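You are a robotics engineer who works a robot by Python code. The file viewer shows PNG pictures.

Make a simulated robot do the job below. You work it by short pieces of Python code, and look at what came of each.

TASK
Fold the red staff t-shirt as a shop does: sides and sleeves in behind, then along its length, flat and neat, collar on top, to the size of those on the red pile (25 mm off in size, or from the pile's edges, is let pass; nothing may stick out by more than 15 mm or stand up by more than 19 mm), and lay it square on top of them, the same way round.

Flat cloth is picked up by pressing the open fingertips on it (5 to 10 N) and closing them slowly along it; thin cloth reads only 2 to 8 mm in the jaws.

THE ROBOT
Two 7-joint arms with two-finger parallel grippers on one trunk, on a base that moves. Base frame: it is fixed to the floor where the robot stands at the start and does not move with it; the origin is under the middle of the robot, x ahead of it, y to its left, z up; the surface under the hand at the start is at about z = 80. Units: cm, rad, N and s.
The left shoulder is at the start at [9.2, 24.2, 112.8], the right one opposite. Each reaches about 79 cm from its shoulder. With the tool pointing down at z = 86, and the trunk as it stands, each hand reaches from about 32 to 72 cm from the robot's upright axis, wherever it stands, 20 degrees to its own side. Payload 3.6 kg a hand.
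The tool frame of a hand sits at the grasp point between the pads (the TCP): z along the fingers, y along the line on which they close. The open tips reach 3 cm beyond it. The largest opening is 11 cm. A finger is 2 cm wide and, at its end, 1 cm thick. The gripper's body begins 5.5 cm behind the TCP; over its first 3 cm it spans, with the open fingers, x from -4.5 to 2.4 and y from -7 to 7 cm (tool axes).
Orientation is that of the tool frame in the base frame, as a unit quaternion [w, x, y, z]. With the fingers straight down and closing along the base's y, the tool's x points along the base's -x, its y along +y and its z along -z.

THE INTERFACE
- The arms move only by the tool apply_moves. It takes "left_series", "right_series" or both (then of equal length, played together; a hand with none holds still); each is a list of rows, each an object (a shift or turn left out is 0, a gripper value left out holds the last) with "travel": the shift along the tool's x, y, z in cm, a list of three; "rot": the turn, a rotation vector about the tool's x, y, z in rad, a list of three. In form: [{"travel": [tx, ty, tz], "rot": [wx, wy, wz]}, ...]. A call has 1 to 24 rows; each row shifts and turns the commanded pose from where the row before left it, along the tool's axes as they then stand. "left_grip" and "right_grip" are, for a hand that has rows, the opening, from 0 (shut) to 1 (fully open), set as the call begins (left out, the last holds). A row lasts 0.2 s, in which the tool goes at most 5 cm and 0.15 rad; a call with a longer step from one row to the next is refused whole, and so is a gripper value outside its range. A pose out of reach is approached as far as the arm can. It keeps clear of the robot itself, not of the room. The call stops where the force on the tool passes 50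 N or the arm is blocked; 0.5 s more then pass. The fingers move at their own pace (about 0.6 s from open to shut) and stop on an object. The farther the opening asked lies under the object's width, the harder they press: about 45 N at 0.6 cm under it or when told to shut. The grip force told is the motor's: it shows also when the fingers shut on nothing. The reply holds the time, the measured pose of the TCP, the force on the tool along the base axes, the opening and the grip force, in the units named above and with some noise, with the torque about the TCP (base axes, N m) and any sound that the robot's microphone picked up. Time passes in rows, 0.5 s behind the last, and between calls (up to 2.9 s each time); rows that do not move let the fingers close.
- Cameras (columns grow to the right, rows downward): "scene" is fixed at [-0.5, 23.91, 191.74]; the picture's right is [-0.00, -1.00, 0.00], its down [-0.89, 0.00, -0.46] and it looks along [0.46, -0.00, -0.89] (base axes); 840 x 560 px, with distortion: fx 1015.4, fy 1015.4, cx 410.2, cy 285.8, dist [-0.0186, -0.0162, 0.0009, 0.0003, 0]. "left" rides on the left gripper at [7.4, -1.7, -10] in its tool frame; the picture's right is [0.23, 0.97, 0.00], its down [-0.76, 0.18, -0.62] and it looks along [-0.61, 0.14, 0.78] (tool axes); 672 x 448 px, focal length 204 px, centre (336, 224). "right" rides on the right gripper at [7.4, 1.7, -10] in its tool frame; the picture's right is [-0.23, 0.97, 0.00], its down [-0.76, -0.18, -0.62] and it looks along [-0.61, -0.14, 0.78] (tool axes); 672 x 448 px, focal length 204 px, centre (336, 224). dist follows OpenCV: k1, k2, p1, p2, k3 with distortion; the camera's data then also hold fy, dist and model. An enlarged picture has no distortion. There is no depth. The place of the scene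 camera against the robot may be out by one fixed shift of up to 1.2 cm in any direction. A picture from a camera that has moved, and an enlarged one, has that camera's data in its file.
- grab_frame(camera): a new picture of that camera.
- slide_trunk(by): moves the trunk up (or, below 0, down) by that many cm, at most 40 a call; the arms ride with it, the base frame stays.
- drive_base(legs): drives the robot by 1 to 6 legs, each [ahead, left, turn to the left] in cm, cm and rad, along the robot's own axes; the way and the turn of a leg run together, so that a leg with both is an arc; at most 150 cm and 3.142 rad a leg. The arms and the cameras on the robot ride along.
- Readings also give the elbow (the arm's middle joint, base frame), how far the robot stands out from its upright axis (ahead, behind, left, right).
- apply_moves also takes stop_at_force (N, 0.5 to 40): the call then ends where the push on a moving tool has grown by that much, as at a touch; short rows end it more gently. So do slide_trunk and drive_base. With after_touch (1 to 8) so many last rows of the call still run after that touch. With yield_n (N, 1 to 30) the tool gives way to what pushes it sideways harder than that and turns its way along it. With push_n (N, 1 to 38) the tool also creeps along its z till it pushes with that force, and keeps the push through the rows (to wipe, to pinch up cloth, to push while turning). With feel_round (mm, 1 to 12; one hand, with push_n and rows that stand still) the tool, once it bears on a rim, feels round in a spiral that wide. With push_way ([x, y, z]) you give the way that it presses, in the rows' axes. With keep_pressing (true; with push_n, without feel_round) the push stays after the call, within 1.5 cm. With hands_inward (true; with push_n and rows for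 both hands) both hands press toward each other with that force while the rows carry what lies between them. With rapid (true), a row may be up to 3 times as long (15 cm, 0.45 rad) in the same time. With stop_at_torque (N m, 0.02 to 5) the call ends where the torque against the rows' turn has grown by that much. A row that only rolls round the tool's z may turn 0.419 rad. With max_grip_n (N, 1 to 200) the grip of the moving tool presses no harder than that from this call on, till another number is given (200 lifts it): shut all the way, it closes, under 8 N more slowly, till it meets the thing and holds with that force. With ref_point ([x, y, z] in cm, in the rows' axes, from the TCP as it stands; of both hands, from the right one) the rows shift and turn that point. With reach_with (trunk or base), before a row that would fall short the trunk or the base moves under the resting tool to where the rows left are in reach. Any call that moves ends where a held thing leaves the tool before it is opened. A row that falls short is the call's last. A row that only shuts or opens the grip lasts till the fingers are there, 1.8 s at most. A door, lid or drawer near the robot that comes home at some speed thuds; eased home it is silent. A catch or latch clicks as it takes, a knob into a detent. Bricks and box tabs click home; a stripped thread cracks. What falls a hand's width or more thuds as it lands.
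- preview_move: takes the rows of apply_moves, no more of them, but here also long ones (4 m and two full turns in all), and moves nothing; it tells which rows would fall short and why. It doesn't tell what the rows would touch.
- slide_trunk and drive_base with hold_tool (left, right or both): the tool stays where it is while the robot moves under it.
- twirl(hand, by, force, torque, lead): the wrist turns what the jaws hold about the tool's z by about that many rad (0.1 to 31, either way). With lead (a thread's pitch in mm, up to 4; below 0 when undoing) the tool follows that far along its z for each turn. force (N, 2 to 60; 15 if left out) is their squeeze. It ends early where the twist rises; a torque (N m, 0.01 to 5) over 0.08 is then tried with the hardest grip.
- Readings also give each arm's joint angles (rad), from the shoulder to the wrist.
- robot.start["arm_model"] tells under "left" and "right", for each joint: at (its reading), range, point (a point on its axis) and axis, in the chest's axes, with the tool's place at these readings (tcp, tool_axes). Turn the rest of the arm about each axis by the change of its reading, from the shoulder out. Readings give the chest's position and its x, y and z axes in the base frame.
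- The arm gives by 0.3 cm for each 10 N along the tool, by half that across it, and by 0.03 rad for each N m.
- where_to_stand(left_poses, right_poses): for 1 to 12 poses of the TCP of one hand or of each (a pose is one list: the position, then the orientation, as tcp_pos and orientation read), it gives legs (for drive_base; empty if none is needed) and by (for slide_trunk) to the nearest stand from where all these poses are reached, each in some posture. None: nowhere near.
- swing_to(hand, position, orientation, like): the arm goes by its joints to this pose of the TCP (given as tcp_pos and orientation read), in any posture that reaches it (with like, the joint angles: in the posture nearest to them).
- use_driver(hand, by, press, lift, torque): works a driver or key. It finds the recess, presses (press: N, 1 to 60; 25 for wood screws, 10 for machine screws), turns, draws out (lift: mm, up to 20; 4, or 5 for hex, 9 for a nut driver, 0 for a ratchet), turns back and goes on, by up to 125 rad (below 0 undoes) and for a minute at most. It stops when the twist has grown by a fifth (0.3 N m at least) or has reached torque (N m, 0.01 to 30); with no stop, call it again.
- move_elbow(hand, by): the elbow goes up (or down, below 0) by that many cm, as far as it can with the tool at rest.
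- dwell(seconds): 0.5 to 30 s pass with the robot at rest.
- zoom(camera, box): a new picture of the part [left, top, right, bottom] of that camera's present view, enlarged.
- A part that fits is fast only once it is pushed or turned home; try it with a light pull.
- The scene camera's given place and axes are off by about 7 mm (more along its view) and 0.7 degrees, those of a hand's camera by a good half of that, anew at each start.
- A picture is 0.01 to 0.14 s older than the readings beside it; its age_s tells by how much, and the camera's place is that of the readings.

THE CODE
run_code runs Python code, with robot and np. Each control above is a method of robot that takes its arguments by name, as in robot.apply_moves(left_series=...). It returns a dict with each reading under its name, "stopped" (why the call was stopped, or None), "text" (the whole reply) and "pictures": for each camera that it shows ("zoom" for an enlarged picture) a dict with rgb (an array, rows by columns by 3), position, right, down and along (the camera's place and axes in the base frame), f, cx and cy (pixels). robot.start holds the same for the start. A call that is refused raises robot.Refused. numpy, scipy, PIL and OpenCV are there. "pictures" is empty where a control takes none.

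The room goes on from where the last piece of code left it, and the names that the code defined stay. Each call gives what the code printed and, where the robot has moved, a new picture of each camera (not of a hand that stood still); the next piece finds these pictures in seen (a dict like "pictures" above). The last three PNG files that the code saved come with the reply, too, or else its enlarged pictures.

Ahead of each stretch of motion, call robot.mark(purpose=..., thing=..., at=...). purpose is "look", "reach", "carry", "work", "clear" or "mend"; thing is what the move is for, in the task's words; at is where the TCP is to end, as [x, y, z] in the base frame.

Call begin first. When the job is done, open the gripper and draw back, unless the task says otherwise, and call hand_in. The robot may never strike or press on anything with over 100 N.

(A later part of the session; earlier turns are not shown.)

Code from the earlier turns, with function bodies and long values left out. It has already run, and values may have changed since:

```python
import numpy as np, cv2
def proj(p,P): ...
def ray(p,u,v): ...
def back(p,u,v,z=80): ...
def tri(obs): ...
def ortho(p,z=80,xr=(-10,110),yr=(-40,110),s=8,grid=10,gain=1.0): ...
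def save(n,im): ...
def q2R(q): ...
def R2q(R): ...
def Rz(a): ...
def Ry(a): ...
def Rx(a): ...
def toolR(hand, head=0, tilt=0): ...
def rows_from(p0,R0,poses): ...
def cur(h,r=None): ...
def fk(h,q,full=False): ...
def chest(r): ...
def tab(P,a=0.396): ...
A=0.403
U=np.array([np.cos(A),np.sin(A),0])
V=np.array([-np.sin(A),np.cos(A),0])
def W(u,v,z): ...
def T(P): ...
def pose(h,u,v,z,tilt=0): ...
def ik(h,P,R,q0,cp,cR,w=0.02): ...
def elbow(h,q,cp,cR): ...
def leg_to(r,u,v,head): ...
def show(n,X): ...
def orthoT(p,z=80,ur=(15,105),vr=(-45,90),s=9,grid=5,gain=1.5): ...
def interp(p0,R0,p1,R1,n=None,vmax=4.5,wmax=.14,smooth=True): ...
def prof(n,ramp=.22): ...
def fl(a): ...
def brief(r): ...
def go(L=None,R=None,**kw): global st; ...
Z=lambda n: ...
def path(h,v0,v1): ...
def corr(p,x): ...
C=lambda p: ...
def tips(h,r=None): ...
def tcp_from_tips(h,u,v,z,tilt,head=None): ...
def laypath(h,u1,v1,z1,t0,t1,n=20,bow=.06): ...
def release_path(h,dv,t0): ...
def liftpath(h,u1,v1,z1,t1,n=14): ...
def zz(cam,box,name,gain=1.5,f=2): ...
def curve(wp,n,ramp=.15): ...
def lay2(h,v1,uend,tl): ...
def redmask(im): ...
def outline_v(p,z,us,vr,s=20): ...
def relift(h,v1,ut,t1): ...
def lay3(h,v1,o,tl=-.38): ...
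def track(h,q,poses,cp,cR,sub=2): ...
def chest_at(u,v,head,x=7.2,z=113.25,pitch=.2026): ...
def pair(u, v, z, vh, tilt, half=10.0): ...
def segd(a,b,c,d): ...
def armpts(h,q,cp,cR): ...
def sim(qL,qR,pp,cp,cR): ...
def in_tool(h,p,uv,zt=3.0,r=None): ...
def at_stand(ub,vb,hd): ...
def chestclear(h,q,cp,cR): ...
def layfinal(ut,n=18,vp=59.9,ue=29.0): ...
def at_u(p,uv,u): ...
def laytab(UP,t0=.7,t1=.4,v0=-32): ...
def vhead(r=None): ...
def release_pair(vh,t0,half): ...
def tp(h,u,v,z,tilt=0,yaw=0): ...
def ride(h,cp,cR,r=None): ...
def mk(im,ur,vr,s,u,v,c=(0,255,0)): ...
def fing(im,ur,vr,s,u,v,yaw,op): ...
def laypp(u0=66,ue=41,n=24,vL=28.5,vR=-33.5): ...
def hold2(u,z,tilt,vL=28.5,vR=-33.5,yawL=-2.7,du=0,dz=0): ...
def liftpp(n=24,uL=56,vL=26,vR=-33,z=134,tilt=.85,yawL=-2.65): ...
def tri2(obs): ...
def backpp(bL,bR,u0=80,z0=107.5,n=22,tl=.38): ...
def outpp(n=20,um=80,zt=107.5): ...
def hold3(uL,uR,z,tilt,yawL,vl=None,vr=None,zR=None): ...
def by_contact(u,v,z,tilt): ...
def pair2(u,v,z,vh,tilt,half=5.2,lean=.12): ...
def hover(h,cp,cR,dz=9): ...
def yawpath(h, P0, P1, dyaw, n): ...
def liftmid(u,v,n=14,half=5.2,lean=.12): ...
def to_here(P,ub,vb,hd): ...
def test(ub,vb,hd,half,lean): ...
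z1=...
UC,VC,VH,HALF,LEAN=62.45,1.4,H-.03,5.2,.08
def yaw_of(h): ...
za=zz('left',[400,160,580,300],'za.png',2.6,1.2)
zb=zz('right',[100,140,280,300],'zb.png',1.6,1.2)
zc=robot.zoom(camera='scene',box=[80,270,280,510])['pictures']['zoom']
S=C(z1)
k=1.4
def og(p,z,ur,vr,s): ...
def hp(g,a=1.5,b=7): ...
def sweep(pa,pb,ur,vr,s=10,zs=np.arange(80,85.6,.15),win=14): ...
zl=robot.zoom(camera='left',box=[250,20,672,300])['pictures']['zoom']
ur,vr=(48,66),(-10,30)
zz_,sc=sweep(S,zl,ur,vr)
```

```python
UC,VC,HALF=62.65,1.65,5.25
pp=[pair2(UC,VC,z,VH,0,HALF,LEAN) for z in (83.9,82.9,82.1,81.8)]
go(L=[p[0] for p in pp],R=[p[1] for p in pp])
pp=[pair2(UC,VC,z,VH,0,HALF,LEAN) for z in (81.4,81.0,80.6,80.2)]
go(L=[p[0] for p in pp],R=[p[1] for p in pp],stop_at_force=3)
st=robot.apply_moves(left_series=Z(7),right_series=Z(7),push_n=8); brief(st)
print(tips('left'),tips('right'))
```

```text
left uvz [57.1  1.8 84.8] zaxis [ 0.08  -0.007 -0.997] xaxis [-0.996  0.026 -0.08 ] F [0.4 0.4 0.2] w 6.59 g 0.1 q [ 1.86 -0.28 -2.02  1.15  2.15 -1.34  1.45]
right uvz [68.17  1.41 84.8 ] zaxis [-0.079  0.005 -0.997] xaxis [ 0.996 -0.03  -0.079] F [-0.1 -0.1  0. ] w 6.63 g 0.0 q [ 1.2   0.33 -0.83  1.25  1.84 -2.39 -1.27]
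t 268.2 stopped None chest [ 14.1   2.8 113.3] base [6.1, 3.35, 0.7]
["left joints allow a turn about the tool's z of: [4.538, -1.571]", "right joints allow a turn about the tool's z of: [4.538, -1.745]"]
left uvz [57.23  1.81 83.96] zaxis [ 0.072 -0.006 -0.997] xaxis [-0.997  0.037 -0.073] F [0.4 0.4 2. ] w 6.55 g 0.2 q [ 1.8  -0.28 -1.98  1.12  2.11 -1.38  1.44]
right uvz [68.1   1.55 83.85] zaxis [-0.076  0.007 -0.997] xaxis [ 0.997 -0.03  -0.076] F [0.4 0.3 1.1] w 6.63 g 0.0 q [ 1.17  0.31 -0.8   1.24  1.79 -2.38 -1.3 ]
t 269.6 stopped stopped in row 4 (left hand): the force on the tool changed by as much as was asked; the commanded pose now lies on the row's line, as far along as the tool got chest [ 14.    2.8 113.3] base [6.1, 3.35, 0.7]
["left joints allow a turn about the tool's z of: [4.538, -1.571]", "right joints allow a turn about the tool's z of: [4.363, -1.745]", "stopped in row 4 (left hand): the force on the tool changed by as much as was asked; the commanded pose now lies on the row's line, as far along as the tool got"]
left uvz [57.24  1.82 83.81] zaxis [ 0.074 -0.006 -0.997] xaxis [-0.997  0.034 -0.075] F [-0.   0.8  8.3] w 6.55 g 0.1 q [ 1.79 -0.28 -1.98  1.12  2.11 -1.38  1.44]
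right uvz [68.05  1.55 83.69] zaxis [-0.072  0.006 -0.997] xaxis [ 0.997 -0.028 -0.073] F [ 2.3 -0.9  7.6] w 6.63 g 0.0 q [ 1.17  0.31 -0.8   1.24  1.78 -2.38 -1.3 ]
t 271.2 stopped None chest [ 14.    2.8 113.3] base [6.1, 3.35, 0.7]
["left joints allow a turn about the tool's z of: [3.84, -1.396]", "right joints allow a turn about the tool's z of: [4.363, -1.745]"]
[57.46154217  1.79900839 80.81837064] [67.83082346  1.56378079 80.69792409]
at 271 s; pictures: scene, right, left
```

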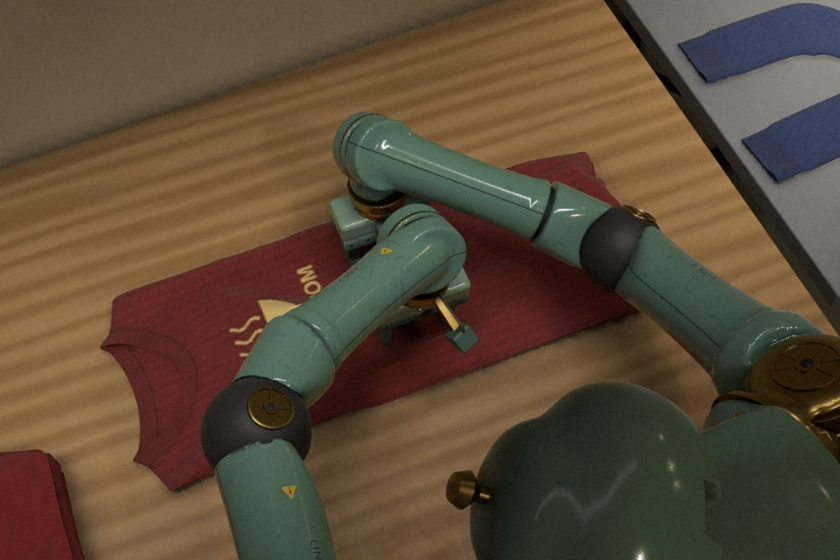

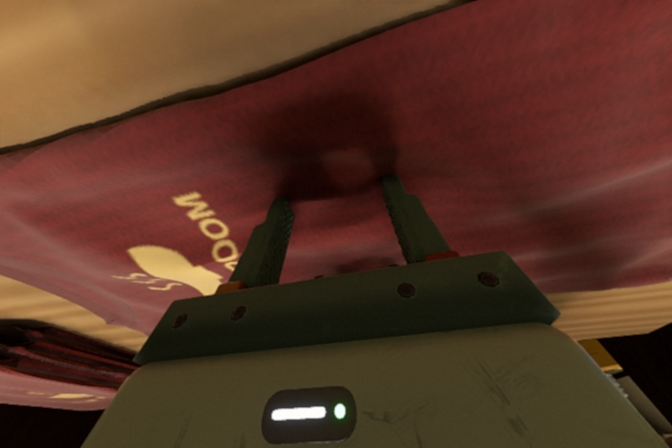

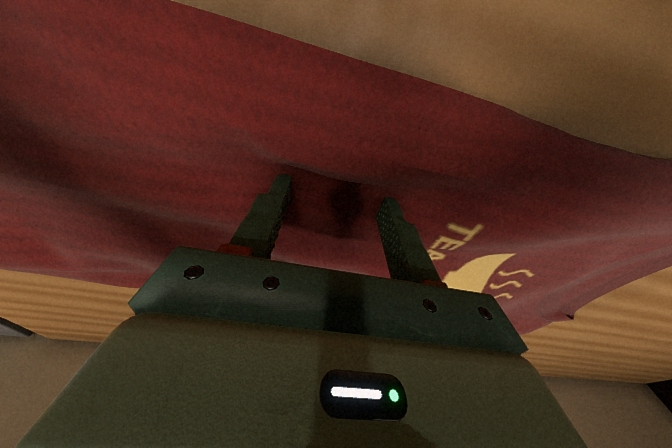

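```python
st=robot.apply_moves(left_series=Z(13),right_series=Z(13),push_n=8,left_grip=0,right_grip=0,max_grip_n=7); brief(st)
st=robot.apply_moves(left_series=Z(1),right_series=Z(1),left_grip=0,right_grip=0,max_grip_n=30); brief(st)
print(tips('left'),tips('right'))
za=zz('left',[170,30,560,290],'za.png',2.6,1.2)
zb=zz('right',[120,30,510,290],'zb.png',1.7,1.2)
```

```text
left uvz [57.12  1.73 83.83] zaxis [ 0.08  -0.001 -0.997] xaxis [-0.996  0.031 -0.08 ] F [0.3 0.6 8.1] w 1.72 g 4.4 q [ 1.8  -0.28 -1.98  1.12  2.1  -1.38  1.46]
right uvz [68.06  1.58 83.7 ] zaxis [-0.076  0.    -0.997] xaxis [ 0.997 -0.033 -0.076] F [-1.2 -0.8  7.5] w 0.9 g 4.8 q [ 1.17  0.31 -0.81  1.24  1.78 -2.38 -1.3 ]
t 279.8 stopped None chest [ 14.    2.8 113.3] base [6.1, 3.35, 0.7]
["left joints allow a turn about the tool's z of: [3.84, -1.571]", "right joints allow a turn about the tool's z of: [4.363, -1.745]"]
left uvz [57.14  1.71 83.85] zaxis [ 0.079 -0.003 -0.997] xaxis [-0.996  0.032 -0.079] F [ 0.7 -0.9  7.5] w 0.7 g 21.0 q [ 1.8  -0.28 -1.98  1.12  2.1  -1.38  1.45]
right uvz [68.05  1.59 83.69] zaxis [-0.078  0.007 -0.997] xaxis [ 0.996 -0.032 -0.078] F [-0.  -0.1  9.2] w 0.62 g 25.0 q [ 1.17  0.31 -0.8   1.24  1.78 -2.37 -1.31]
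t 280.7 stopped None chest [ 14.    2.8 113.3] base [6.1, 3.35, 0.7]
["left joints allow a turn about the tool's z of: [3.84, -1.571]", "right joints allow a turn about the tool's z of: [4.363, -1.745]"]
[57.37488066  1.69917711 80.85942236] [67.81975045  1.60881446 80.69927854]
at 281 s; pictures: scene, right, left, za.png, zb.png
```

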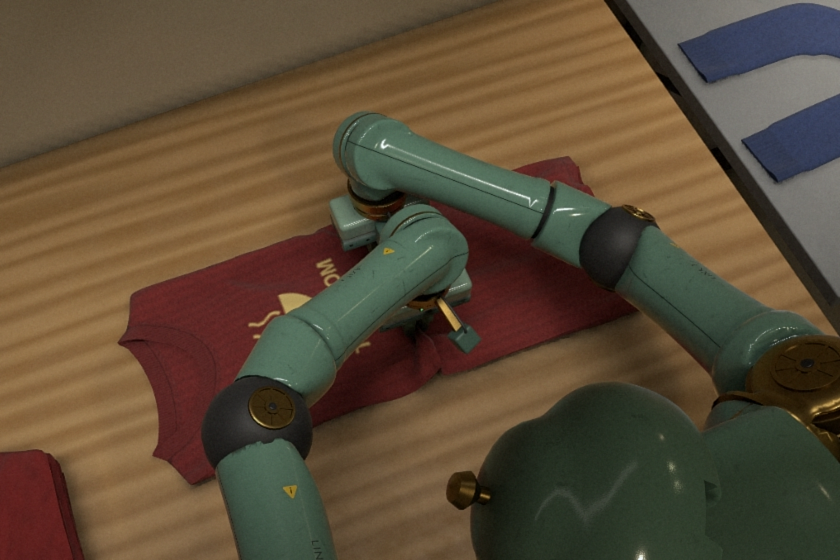

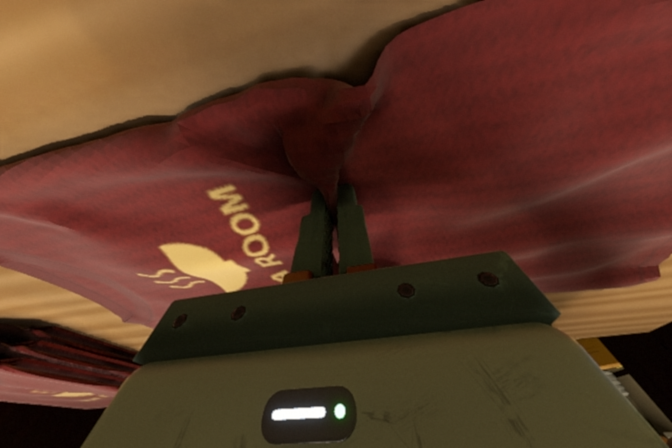

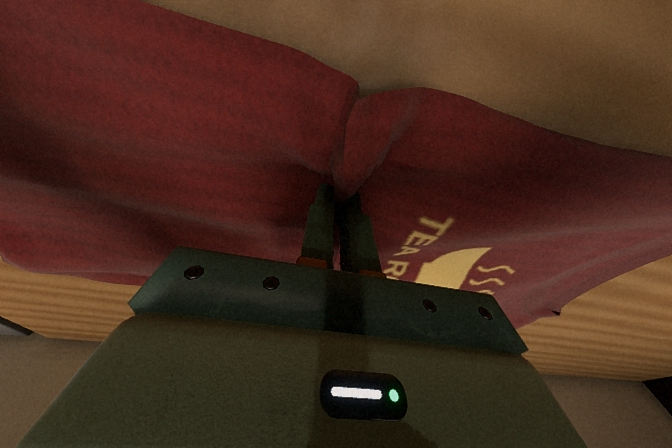

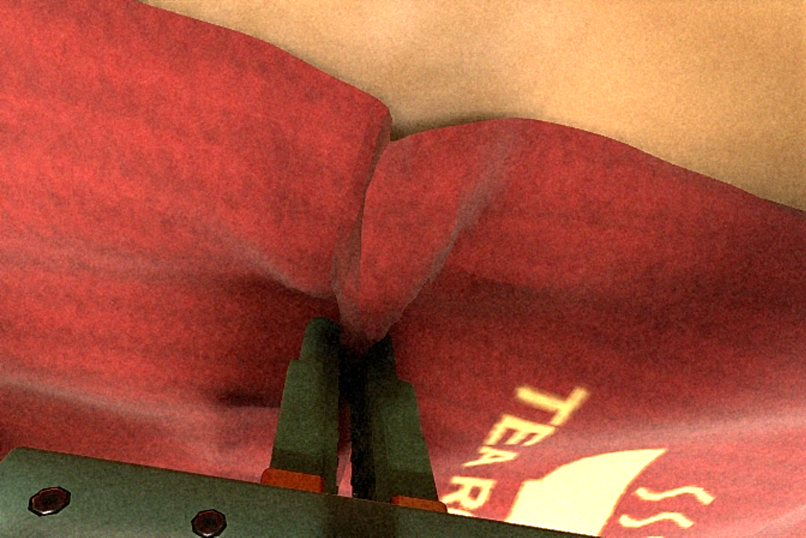

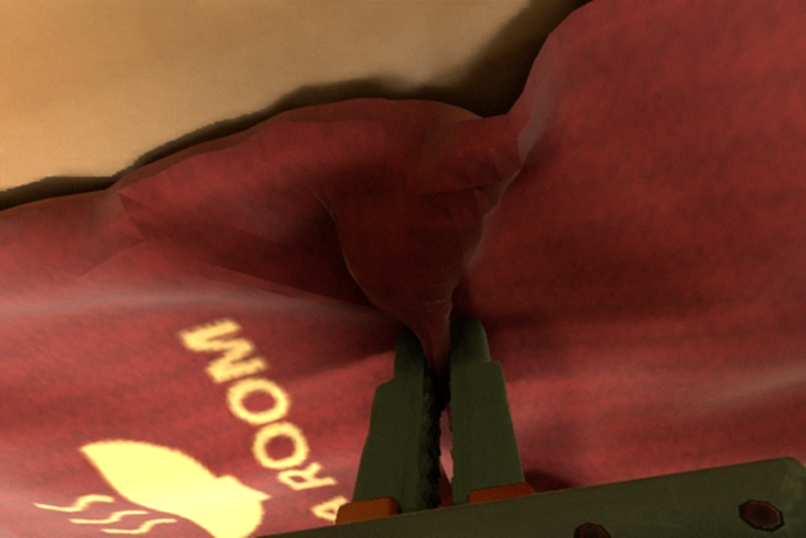

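```python
HALF=5.23
a=(tips('left')+tips('right'))/2; print(a)
def liftmid2(n=14):
    wp=[(a[0],a[1],a[2],VH,0),(a[0]-.5,a[1]+3,87,VH,.05),(a[0]-2,a[1]+10,95,VH,.15),(a[0]-4,a[1]+17,102,VH,.25)]
    return [pair2(*w,HALF,LEAN) for w in curve(wp,n)]
def layfinal2(ut,n=18,vp=60.0,ue=28.8,ze=88.2):
    wp=[(ut,vp,122.5,0,.7),(ut-.7,vp,118,0,.7),(ut-2.5,vp,114.5,0,.7),(58,vp,110.5,0,.66),(47,vp,101.3,0,.6),(36.5,vp,92.3,0,.55),(ue,vp,ze,0,.55)]
    return [pair2(*w,HALF,LEAN) for w in curve(wp,n)]
cp,cR=chest(st); p1=liftmid2()
QL,QR,eL,eR,dmin,vmax=sim(st['left_joint angles'],st['right_joint angles'],p1,cp,cR); print('lift',eL,eR,dmin,np.round(QL[-1],2),np.round(QR[-1],2))
qL0,qR0=QL[-1],QR[-1]
b0=T(np.array([*st['robot x, y, heading'][:2],0]));h0=st['robot x, y, heading'][2]-A; print(b0,h0)
top=[(p+[0,0,15],R) for p,R in p1[-1]]
cp1,cR1=at_stand(b0[0],b0[1],h0)
QL,QR,eL,eR,dmin,vmax=sim(qL0,qR0,[tuple(top)],cp1,cR1); qL1,qR1=QL[-1],QR[-1]
for ub,vb,hd in [(1.3,32,.28),(1.3,35,.28),(1.3,37,.25),(2.5,36,.28),(1.3,40,.2),(1.3,35,.35)]:
    # pose before the drive that rides to (68.5,60,123)
    d=np.array([68.5-ub,60-vb]); r=Rz(h0-hd)[:2,:2]@d; tgt=(b0[0]+r[0],b0[1]+r[1],123,h0-hd,.7)
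    s0=np.array([a[0]-4,a[1]+17,117,VH,.25])
    p2=[pair2(*(s0+(np.array(tgt)-s0)*s),HALF,LEAN) for s in prof(16)]
    QL,QR,eL,eR,dmin,vmax=sim(qL1,qR1,p2,cp1,cR1)
    print(ub,vb,hd,'turn',np.round(tgt,2),round(eL,2),round(eR,2),round(dmin,1),np.round(QL[-1],2),np.round(QR[-1],2))
    cp2,cR2=at_stand(ub,vb,hd)
    QL,QR,eL,eR,dmin,vmax=sim(QL[-1],QR[-1],layfinal2(68.5),cp2,cR2)
    print('     lay',round(eL,2),round(eR,2),round(dmin,1),'elbow v',round(vmax,1),np.round(QL[-1],2),np.round(QR[-1],2),round(chestclear('left',QL[-1],cp2,cR2),1),round(chestclear('right',QR[-1],cp2,cR2),1))
```

```text
[62.59731556  1.65399579 80.77935045]
lift 0.0033798725842405816 0.005632041385561754 10.496362439126257 [ 2.34  0.14 -1.93  1.61  2.49 -1.79  1.55] [ 1.62  0.01 -0.84  1.06  2.13 -2.43 -0.99]
[6.92512266 0.68933021 0.        ] 0.29699999999999993
1.3 32 0.28 turn [7.364e+01 2.983e+01 1.230e+02 2.000e-02 7.000e-01] 0.02 0.45 10.9 [ 1.79  0.31 -1.39  0.85  1.8  -1.33 -0.95] [ 1.86 -0.39 -1.49  0.25  1.54 -1.49 -0.2 ]
     lay 0.02 0.28 14.0 elbow v 86.9 [ 1.01  1.25 -1.76  2.31  0.56 -0.98 -0.07] [ 1.28 -0.39 -2.03  1.5   1.4  -1.92  1.4 ] 31.7 21.2
1.3 35 0.28 turn [7.369e+01 2.683e+01 1.230e+02 2.000e-02 7.000e-01] 0.02 0.01 10.9 [ 1.79  0.28 -1.41  0.89  1.77 -1.33 -0.87] [ 1.69 -0.22 -1.01  0.64  1.14 -1.79 -0.05]
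     lay 0.02 0.02 14.0 elbow v 89.3 [ 1.03  1.16 -1.81  2.35  0.54 -1.1   0.05] [ 0.71 -0.18 -1.57  1.64  0.99 -2.4   1.17] 29.2 19.5
1.3 37 0.25 turn [7.297e+01 2.682e+01 1.230e+02 5.000e-02 7.000e-01] 0.02 0.01 10.9 [ 1.8   0.32 -1.43  0.98  1.75 -1.34 -0.78] [ 1.67 -0.19 -1.    0.73  1.16 -1.83 -0.03]
     lay 0.02 0.01 14.0 elbow v 90.9 [ 1.03  1.13 -1.84  2.38  0.51 -1.19  0.17] [ 0.69 -0.14 -1.58  1.7   1.   -2.43  1.17] 27.4 18.3
2.5 36 0.28 turn [7.251e+01 2.581e+01 1.230e+02 2.000e-02 7.000e-01] 0.02 0.01 10.9 [ 1.79  0.32 -1.42  1.01  1.75 -1.34 -0.78] [ 1.64 -0.15 -1.    0.83  1.19 -1.92  0.06]
     lay 0.02 0.01 14.0 elbow v 90.2 [ 1.01  1.16 -1.83  2.39  0.5  -1.15  0.11] [ 0.7  -0.16 -1.6   1.68  1.04 -2.47  1.25] 27.7 18.0
1.3 40 0.2 turn [7.187e+01 2.710e+01 1.230e+02 1.000e-01 7.000e-01] 0.02 0.01 10.9 [ 1.81  0.37 -1.46  1.09  1.72 -1.36 -0.64] [ 1.64 -0.16 -0.99  0.82  1.18 -1.86 -0.03]
     lay 0.02 0.01 14.0 elbow v 92.9 [ 1.03  1.07 -1.91  2.43  0.48 -1.34  0.34] [ 0.68 -0.08 -1.6   1.8   1.   -2.45  1.16] 24.8 16.9
1.3 35 0.35 turn [ 7.536e+01  2.209e+01  1.230e+02 -5.000e-02  7.000e-01] 0.02 0.01 10.9 [ 1.79  0.12 -1.38  0.71  1.79 -1.31 -0.98] [ 1.64 -0.08 -0.99  0.84  1.18 -1.93  0.07]
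     lay 0.01 0.01 14.0 elbow v 88.8 [ 1.06  1.08 -1.8   2.31  0.6  -1.1  -0.01] [ 0.7  -0.13 -1.55  1.68  1.04 -2.47  1.26] 29.6 20.0
at 281 s; pictures: none, as the robot has not moved
```

```python
tx=robot.preview_move(left_series=rows_from(*cur('left'),[p[0] for p in p1]),right_series=rows_from(*cur('right'),[p[1] for p in p1]))['text']; print(tx[:300])
if tx.startswith('every'):
    robot.mark(purpose='work',thing='red staff t-shirt (fold along its length)',at=[float(x) for x in p1[-1][0][0]+[0,0,15]])
    go(L=[p[0] for p in p1],R=[p[1] for p in p1])
    st=robot.slide_trunk(by=15); brief(st)
    print(tips('left'),tips('right'))
    za=zz('left',[0,0,672,448],'za.png',2.6,1.2)
    zb=zz('right',[0,0,672,448],'zb.png',1.7,1.2)
```

```text
every row is in reach
left uvz [ 53.3   18.18 104.53] zaxis [ 0.086  0.245 -0.966] xaxis [-0.996  0.051 -0.076] F [ 0.4  0.3 -0.4] w 0.59 g 36.7 q [ 2.33  0.14 -1.93  1.61  2.48 -1.79  1.55]
right uvz [ 64.04  17.78 104.43] zaxis [-0.073  0.247 -0.966] xaxis [ 0.997 -0.008 -0.077] F [-0.2  0.3 -0.4] w 0.62 g 24.9 q [ 1.62  0.02 -0.86  1.07  2.13 -2.41 -0.99]
t 284.3 stopped None chest [ 14.1   2.8 113.3] base [6.1, 3.35, 0.7]
["left joints allow a turn about the tool's z of: [5.236, -1.92]", "right joints allow a turn about the tool's z of: [4.538, -2.269]"]
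left uvz [ 53.43  18.16 119.41] zaxis [ 0.086  0.247 -0.965] xaxis [-0.996  0.051 -0.076] F [ 0.5  0.2 -0.7] w 0.59 g 36.3 q [ 2.16  0.09 -1.97  1.42  2.47 -1.79  1.41]
right uvz [ 64.1   17.8  119.27] zaxis [-0.069  0.246 -0.967] xaxis [ 0.997 -0.008 -0.073] F [ 0.1  0.3 -0.8] w 0.62 g 25.1 q [ 1.58 -0.11 -0.79  0.67  1.91 -2.28 -1.33]
t 286.7 stopped None chest [  9.9   1.5 128.4] base [6.11, 3.35, 0.7]
[ 53.69133689  18.90006321 116.51434783] [ 63.88748778  18.53713095 116.36963329]
at 287 s; pictures: scene, right, left, za.png, zb.png
```

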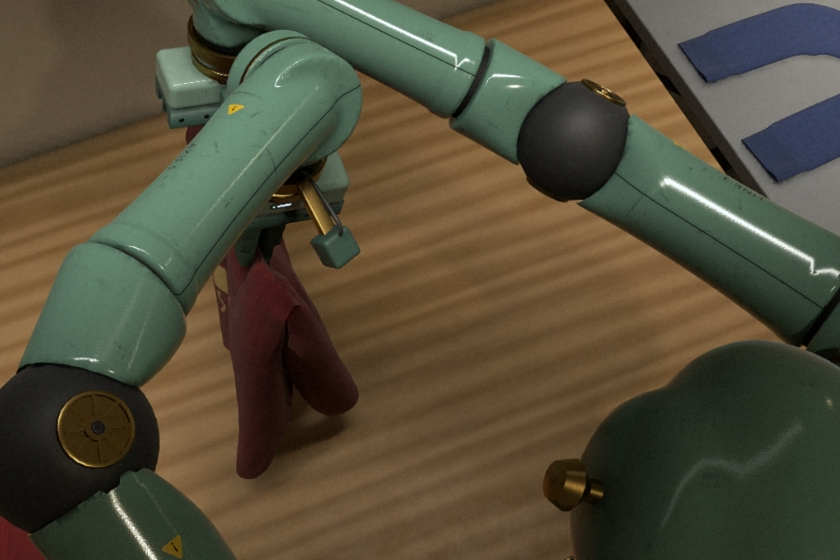

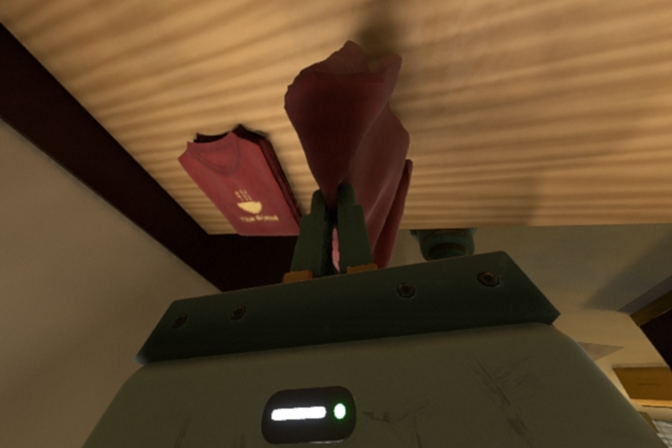

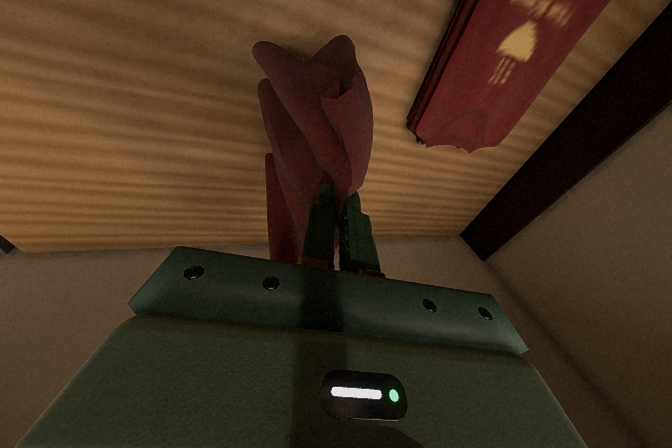

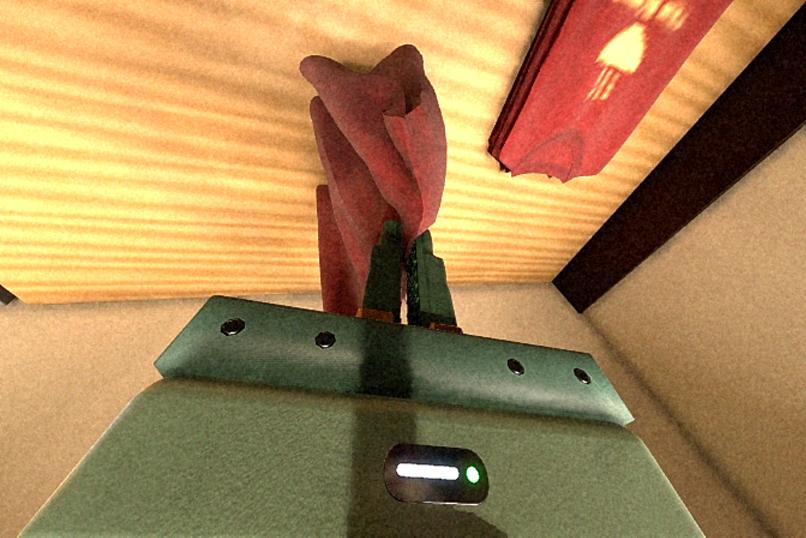

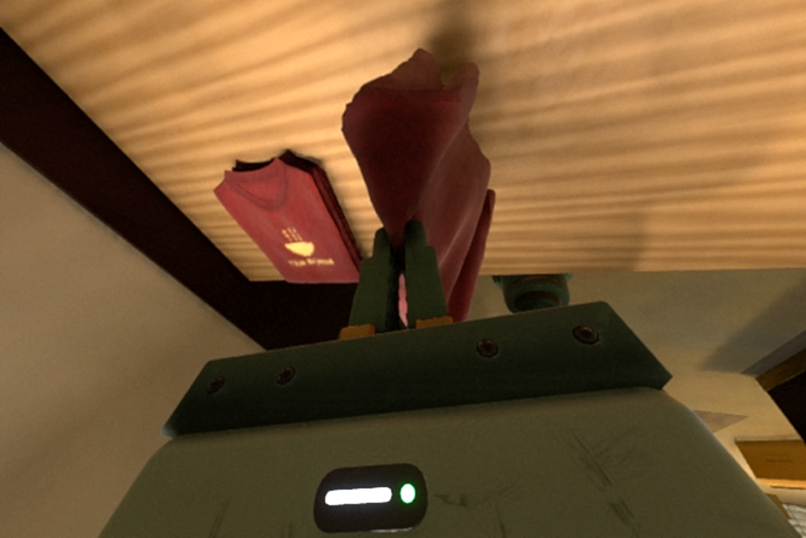

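```python
z1=zz('scene',[150,200,420,500],'z1.png',2.6,1.5)
za=zz('left',[210,10,450,250],'za.png',3.0,1.5)
zb=zz('right',[230,10,470,270],'zb.png',2.2,1.5)
```

```text
at 288 s; pictures: z1.png, za.png, zb.png
```

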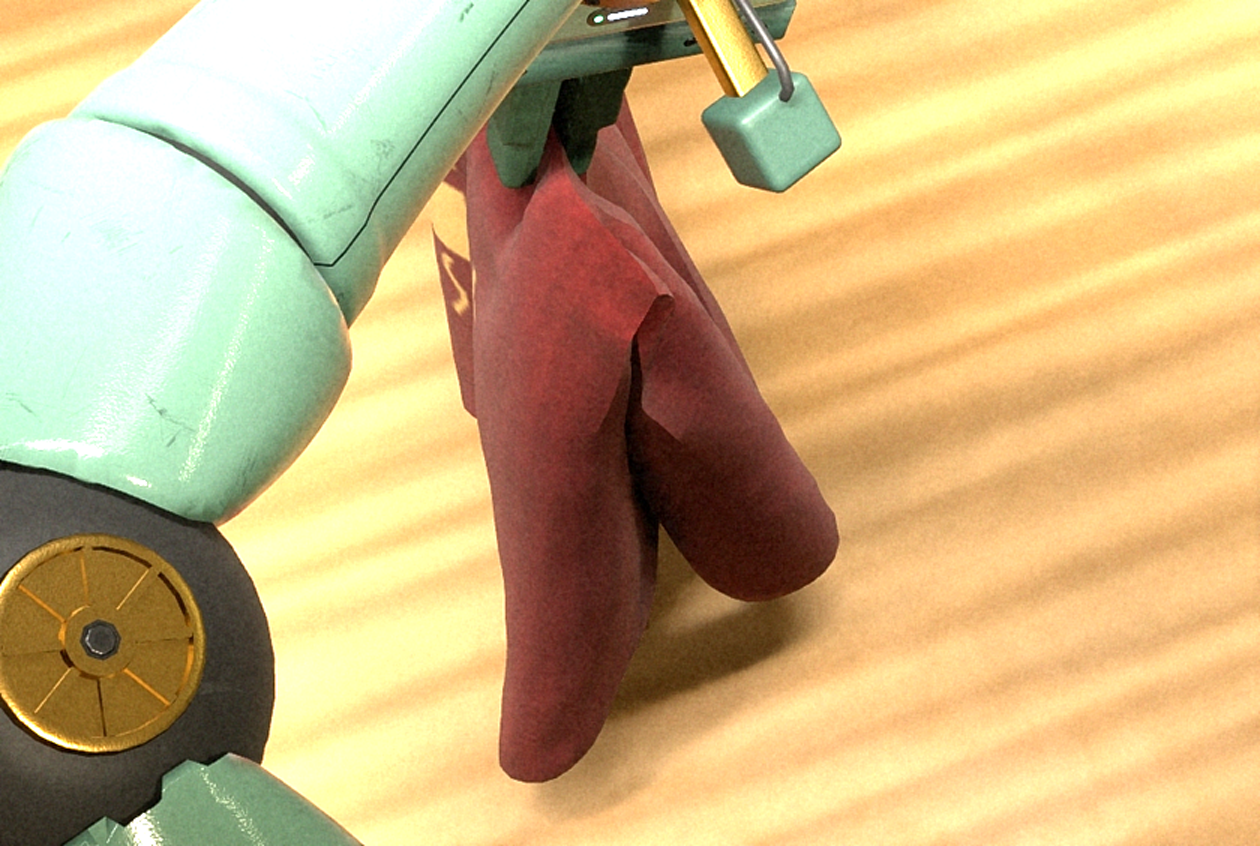

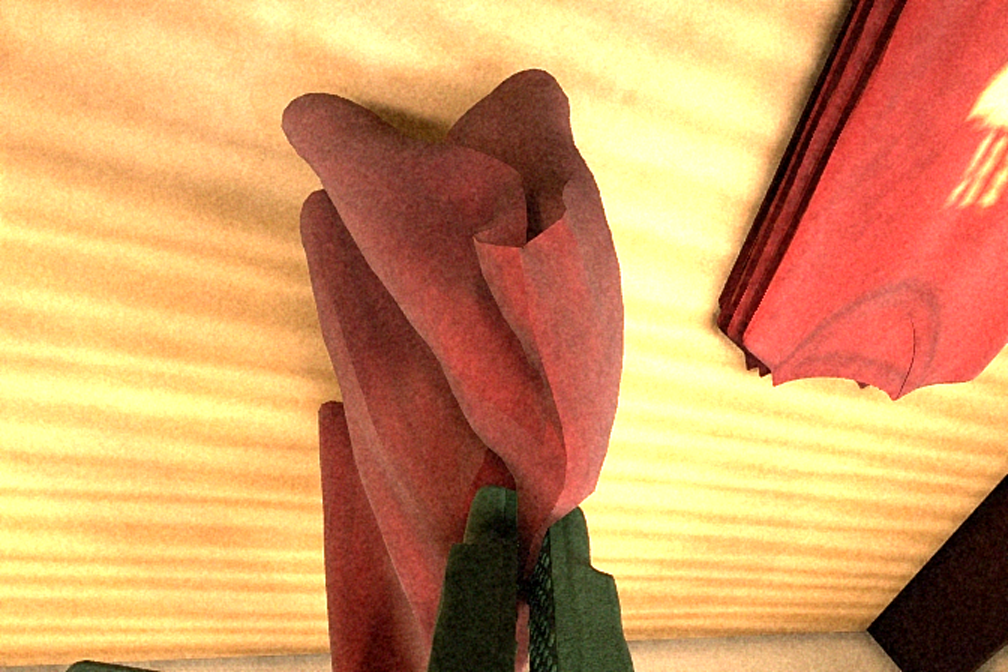

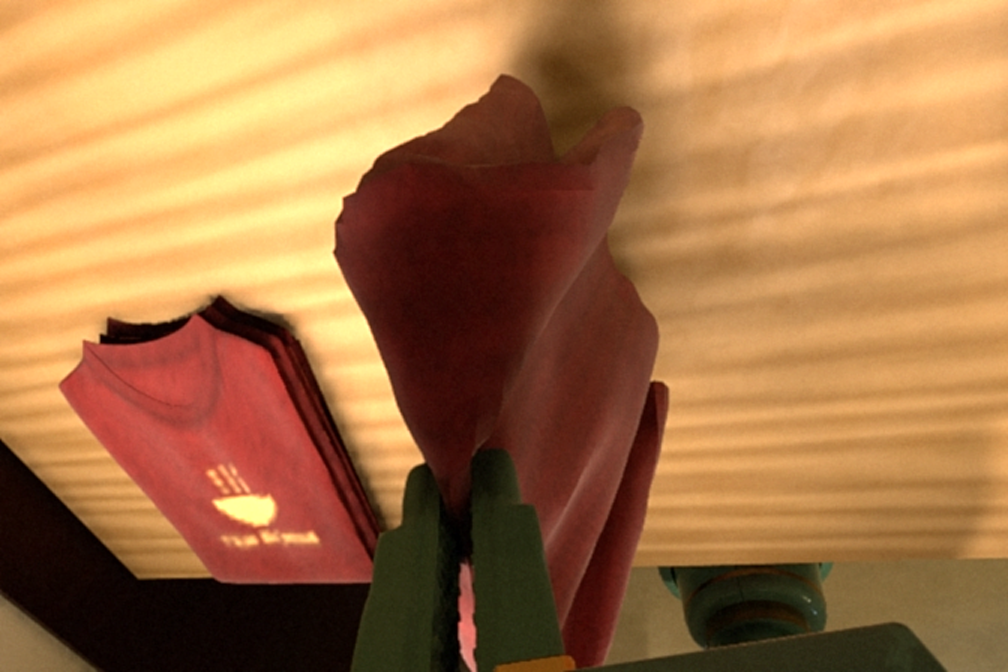

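```python
S=C(z1);k=1.5
print('near shoulder',tri2([(S,535/k,781/k),(za,535/k,70/k)]))
print('near hem',tri2([(S,815/k,585/k),(za,298/k,97/k)]))
print('near top corner',tri2([(S,668/k,296/k),(za,476/k,237/k)]))
for z in (85,86,87): print('far shoulder',z,np.round(T(back(zb,503/k,75/k,z)),1))
for z in (87,88,89): print('far hem',z,np.round(T(back(zb,630/k,108/k,z)),1))
for z in (112,114,116): print('far top',z,np.round(T(back(zb,480/k,168/k,z)),1))
print(T(np.array(zb['position'])),T(np.array(za['position'])))
```

```text
near shoulder (array([45.6858034 , 25.42576803, 86.71418425]), [0.4, 0.4])
near hem (array([48.87396288, 12.86422701, 87.06709882]), [0.23, 0.23])
near top corner (array([ 47.252493  ,  16.47120461, 117.99055285]), [0.02, 0.02])
far shoulder 85 [71.1 21.7 85. ]
far shoulder 86 [71.1 21.5 86. ]
far shoulder 87 [71.1 21.3 87. ]
far hem 87 [67.9 14.4 87. ]
far hem 88 [68.  14.3 88. ]
far hem 89 [68.1 14.3 89. ]
far top 112 [ 70.   17.6 112. ]
far top 114 [ 70.3  17.1 114. ]
far top 116 [ 70.5  16.6 116. ]
[ 71.94221474  13.56220624 128.11      ] [ 45.07539674  14.34123804 128.38      ]
at 288 s; pictures: none, as the robot has not moved
```

```python
ub,vb,hd=2.5,34.0,.30
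b0=T(np.array([*st['robot x, y, heading'][:2],0]));h0=st['robot x, y, heading'][2]-A
d=np.array([68.5-ub,60-vb]); r=Rz(h0-hd)[:2,:2]@d; tgt=np.array((b0[0]+r[0],b0[1]+r[1],123,h0-hd,.7))
a=(tips('left')+tips('right'))/2; s0=np.array([a[0],a[1],a[2],VH,.25])
p2=[pair2(*(s0+(tgt-s0)*s),HALF,LEAN) for s in prof(20)]
cp,cR=chest(st)
QL,QR,eL,eR,dmin,vmax=sim(st['left_joint angles'],st['right_joint angles'],p2,cp,cR); print(eL,eR,dmin,np.round(QL[-1],2),np.round(QR[-1],2))
def layfinal3(ut,n=22,vp=60.0,ue=28.8,ze=88.2,vh=0):
    wp=[(ut,vp,123,vh,.7),(ut-.5,vp,118,vh,.7),(ut-2.5,vp,114,vh,.7),(58,vp,108.7,vh,.66),(48,vp,99.6,vh,.6),(40,vp,92.6,vh,.56),(34,vp,89.3,vh,.55),(ue,vp,ze,vh,.55)]
    return [pair2(*w,HALF,LEAN) for w in curve(wp,n)]
cp2,cR2=at_stand(ub,vb,hd)
QL,QR,eL,eR,dmin,vmax=sim(QL[-1],QR[-1],layfinal3(68.5),cp2,cR2); print('lay',eL,eR,dmin,vmax,np.round(QL[-1],2),np.round(QR[-1],2))
tx=robot.preview_move(left_series=rows_from(*cur('left'),[p[0] for p in p2]),right_series=rows_from(*cur('right'),[p[1] for p in p2]))['text']; print(tx[:400])
if tx.startswith('every') and max(eL,eR)<.3:
    robot.mark(purpose='carry',thing='red staff t-shirt (to the red pile)',at=[float(x) for x in layfinal3(68.5)[-1][0][0]])
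    go(L=[p[0] for p in p2],R=[p[1] for p in p2])
    z1=zz('scene',[0,0,480,420],'z1.png',2.4,1.4)
```

```text
0.018628615626075564 0.012658973447164277 10.785777560890256 [ 1.79  0.31 -1.42  0.95  1.78 -1.32 -0.86] [ 1.68 -0.19 -1.04  0.72  1.18 -1.84  0.03]
lay 0.005211188179168623 0.004186182798553286 13.97017821263778 88.51958381658342 [ 1.    1.2  -1.79  2.35  0.53 -1.07  0.01] [ 0.71 -0.21 -1.59  1.61  1.02 -2.43  1.22]
every row is in reach
left uvz [ 70.98  31.99 125.35] zaxis [ 0.641 -0.086 -0.762] xaxis [ 0.054  0.996 -0.068] F [ 0.1 -0.3 -1.2] w 0.59 g 27.2 q [ 1.78  0.31 -1.4   0.95  1.78 -1.34 -0.86]
right uvz [ 70.94  21.09 125.4 ] zaxis [ 0.641  0.079 -0.764] xaxis [ 0.048 -0.997 -0.063] F [ 0.3  1.5 -0.7] w 0.62 g 24.7 q [ 1.68 -0.2  -1.02  0.71  1.16 -1.85  0.03]
t 292.8 stopped None chest [  9.8   1.5 128.4] base [6.1, 3.35, 0.7]
["left joints allow a turn about the tool's z of: [2.094, -4.189]", "right joints allow a turn about the tool's z of: [3.142, -2.967]"]
at 293 s; pictures: scene, right, left, z1.png
```

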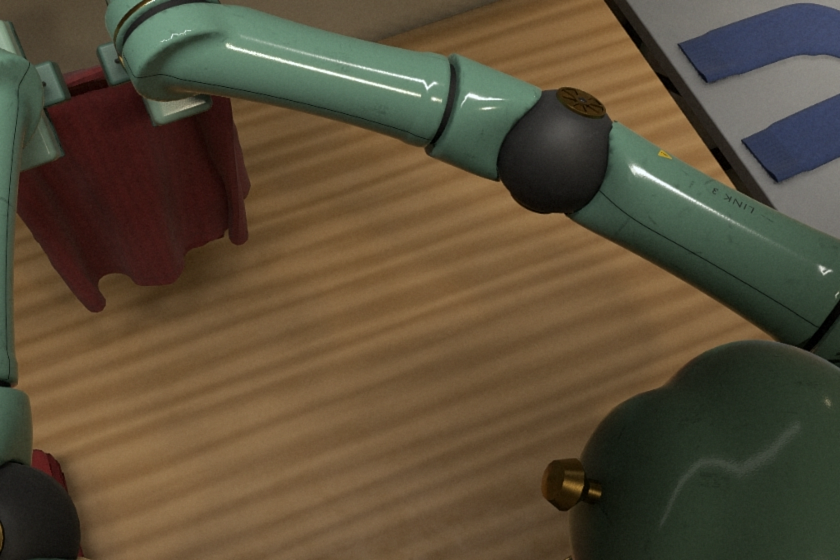

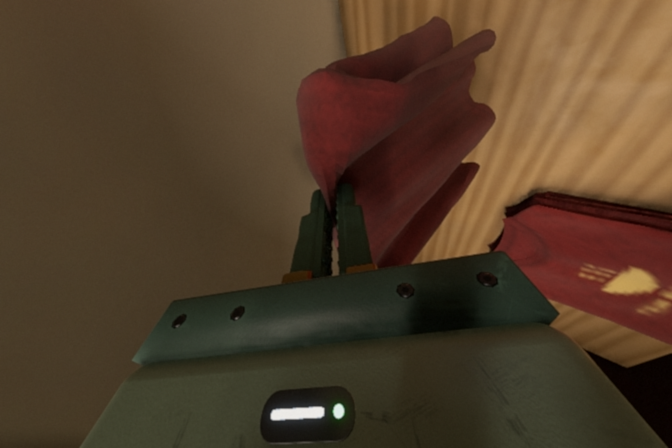

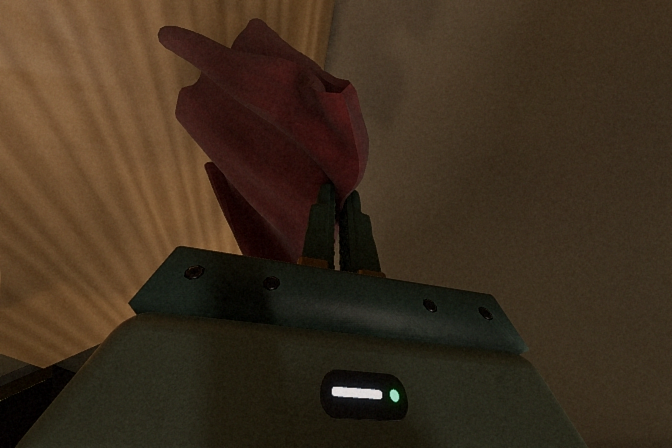

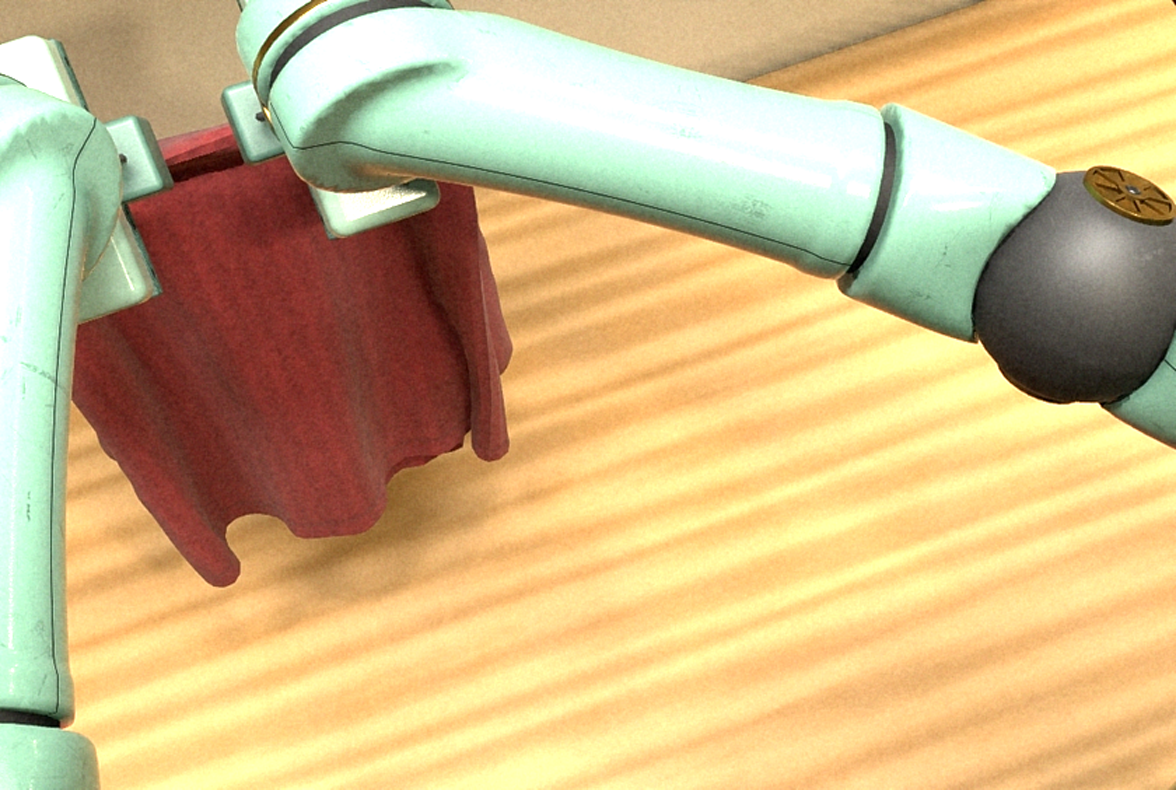

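```python
leg=leg_to(st,ub,vb+.6,A+hd); print(leg)
st=robot.drive_base(legs=[leg]); brief(st)
print(tips('left'),tips('right'),T(np.array([*st['robot x, y, heading'][:2],0])),st['robot x, y, heading'][2]-A,T(st['left_elbow']))
pl=robot.grab_frame(camera='left')['pictures']['left'];pr=robot.grab_frame(camera='right')['pictures']['right']
save('ol.png',orthoT(pl,86,(20,80),(38,82),15,grid=2,gain=2.4));save('or.png',orthoT(pr,86,(20,80),(38,82),15,grid=2,gain=1.7))
```

```text
[5.743246933195221, 33.71247881977626, 0.0030000000000001137]
left uvz [ 66.63  65.21 125.35] zaxis [ 0.639 -0.079 -0.765] xaxis [ 0.045  0.997 -0.066] F [ 0.2 -0.4 -0.9] w 0.59 g 26.7 q [ 1.78  0.31 -1.4   0.95  1.77 -1.34 -0.86]
right uvz [ 66.72  54.32 125.41] zaxis [ 0.639  0.084 -0.765] xaxis [ 0.054 -0.996 -0.064] F [ 0.2  1.1 -0.9] w 0.62 g 24.8 q [ 1.68 -0.2  -1.02  0.71  1.17 -1.85  0.03]
t 296.7 stopped None chest [  5.6  34.3 128.4] base [-10.42, 32.04, 0.709]
[ 68.55124251  64.9743949  123.05574641] [ 68.63260626  54.56776864 123.11528822] [ 2.98020062 33.5597438   0.        ] 0.30599999999999994 [ 27.08481419  73.47398819 132.89      ]
at 297 s; pictures: scene, right, left, ol.png, or.png
```

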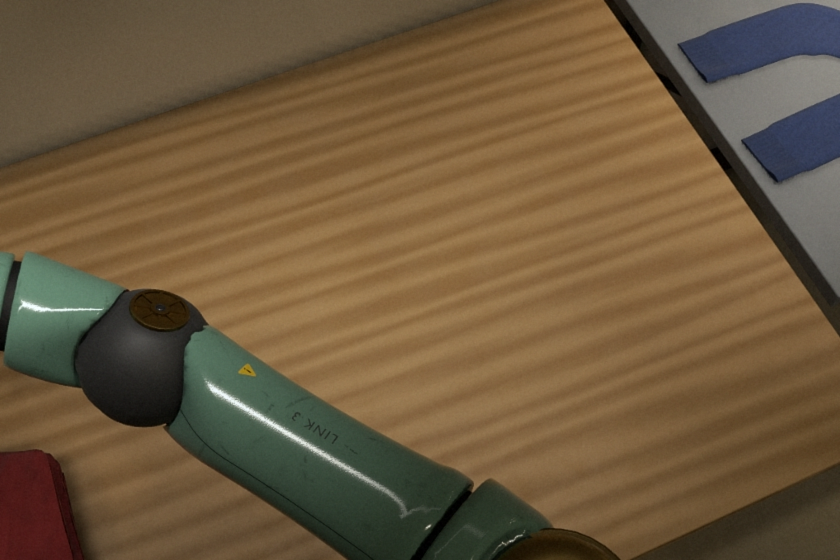

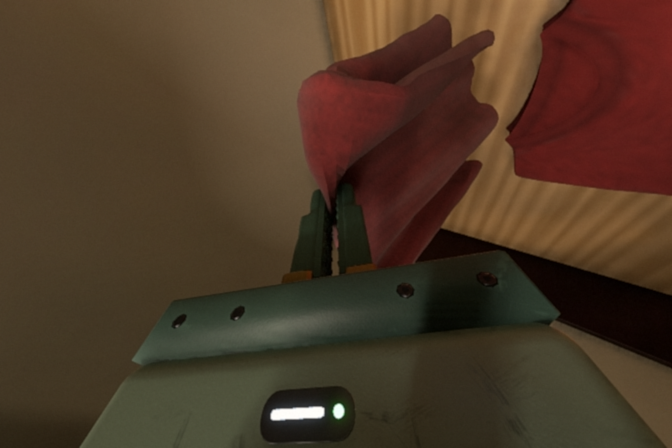

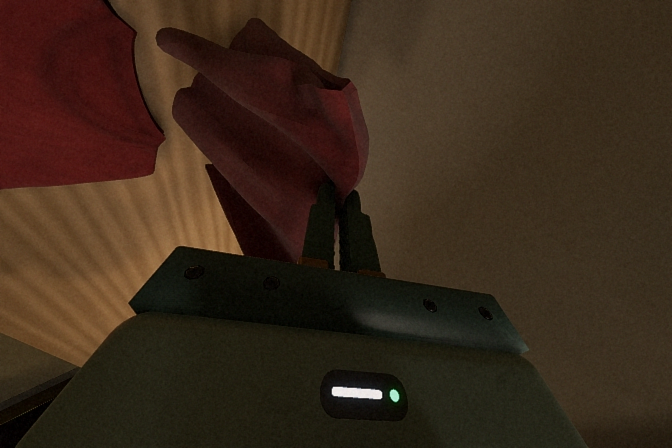

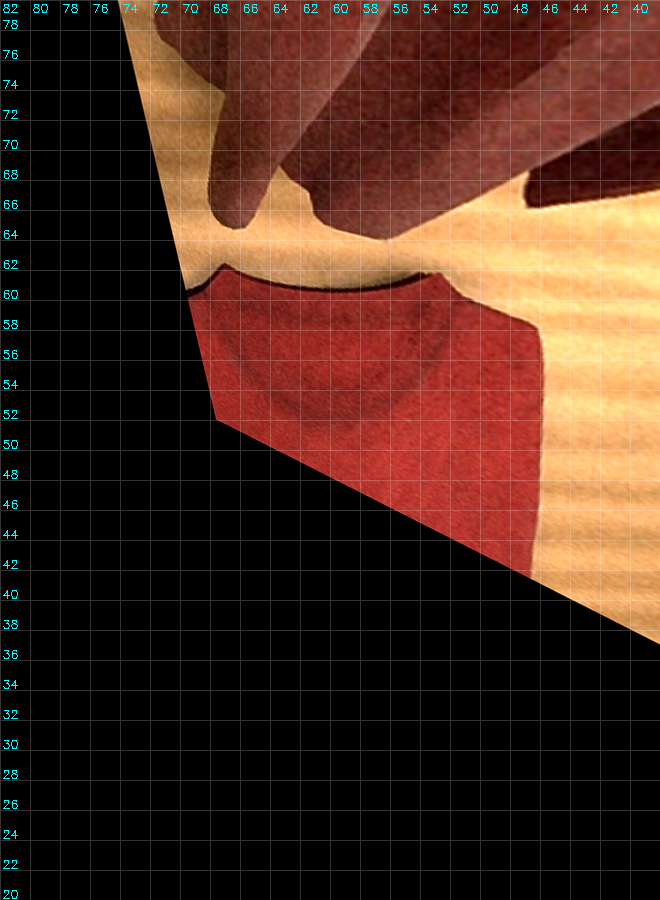

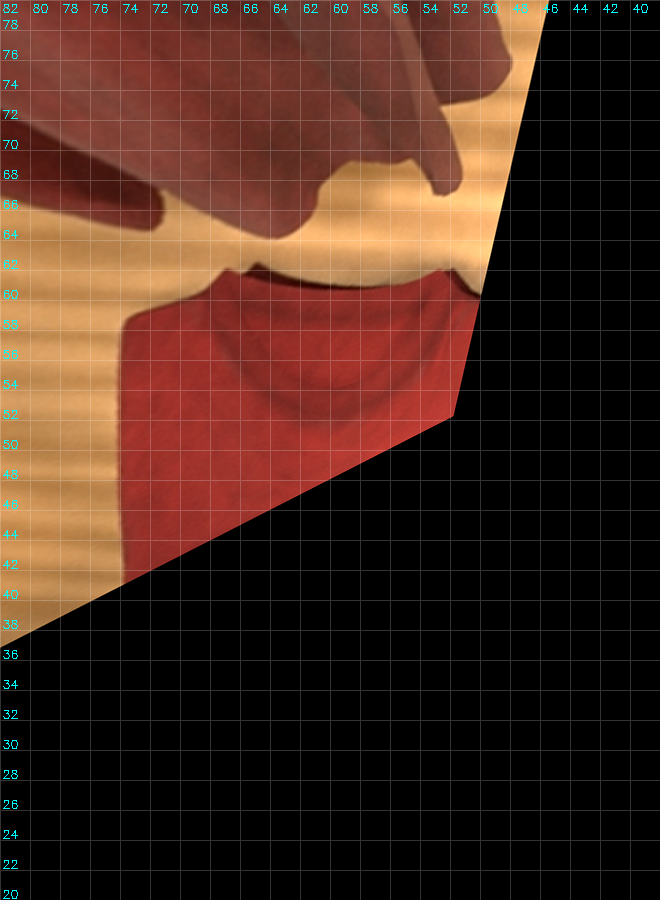

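```python
a=(tips('left')+tips('right'))/2
wp=[(a[0],a[1],a[2],0,.7),(69,60,118.5,0,.7),(67.5,60,114,0,.7),(60,60,108.8,0,.66),(50,60,100.3,0,.6),(41.5,60,93.2,0,.56),(36.5,60,90.2,0,.55),(33.3,60,89.2,0,.55)]
pp=[pair2(*w,HALF,LEAN) for w in curve(wp,24)]
cp,cR=chest(st)
QL,QR,eL,eR,dmin,vmax=sim(st['left_joint angles'],st['right_joint angles'],pp,cp,cR); print(eL,eR,dmin,vmax)
tx=robot.preview_move(left_series=rows_from(*cur('left'),[p[0] for p in pp]),right_series=rows_from(*cur('right'),[p[1] for p in pp]))['text']; print(tx[:400])
if tx.startswith('every') and vmax<89:
    robot.mark(purpose='carry',thing='red staff t-shirt (onto the red pile)',at=[float(x) for x in pair2(28.6,60,88.2,0,.55,HALF,LEAN)[0][0]])
    go(L=[p[0] for p in pp],R=[p[1] for p in pp])
    print(T(st['left_elbow']))
    za=zz('left',[170,0,672,335],'za.png',2.8,1.4)
    zb=zz('right',[0,0,502,335],'zb.png',1.9,1.4)
    z1=zz('scene',[0,410,200,560],'z1.png',2.2,1.0)
```

```text
0.010922626664993081 0.018556866882820492 13.970606812949221 87.56632083250837
every row is in reach
left uvz [31.8  65.48 91.7 ] zaxis [ 0.527 -0.079 -0.846] xaxis [ 0.04   0.997 -0.068] F [ 0.9 -0.5 -0.5] w 0.59 g 26.6 q [ 1.05  1.12 -1.72  2.26  0.67 -1.05 -0.08]
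right uvz [31.8  54.56 91.73] zaxis [ 0.522  0.079 -0.85 ] xaxis [ 0.048 -0.997 -0.063] F [ 0.6  1.5 -0.3] w 0.62 g 24.7 q [ 0.75 -0.18 -1.5   1.57  0.97 -2.33  1.06]
t 303.2 stopped None chest [  5.6  34.4 128.4] base [-10.42, 32.04, 0.709]
["left joints allow a turn about the tool's z of: [3.491, -4.189]", "right joints allow a turn about the tool's z of: [0.698, -4.363]"]
[  4.71367798  87.57733405 118.99      ]
at 304 s; pictures: scene, right, left, za.png, zb.png, z1.png
```

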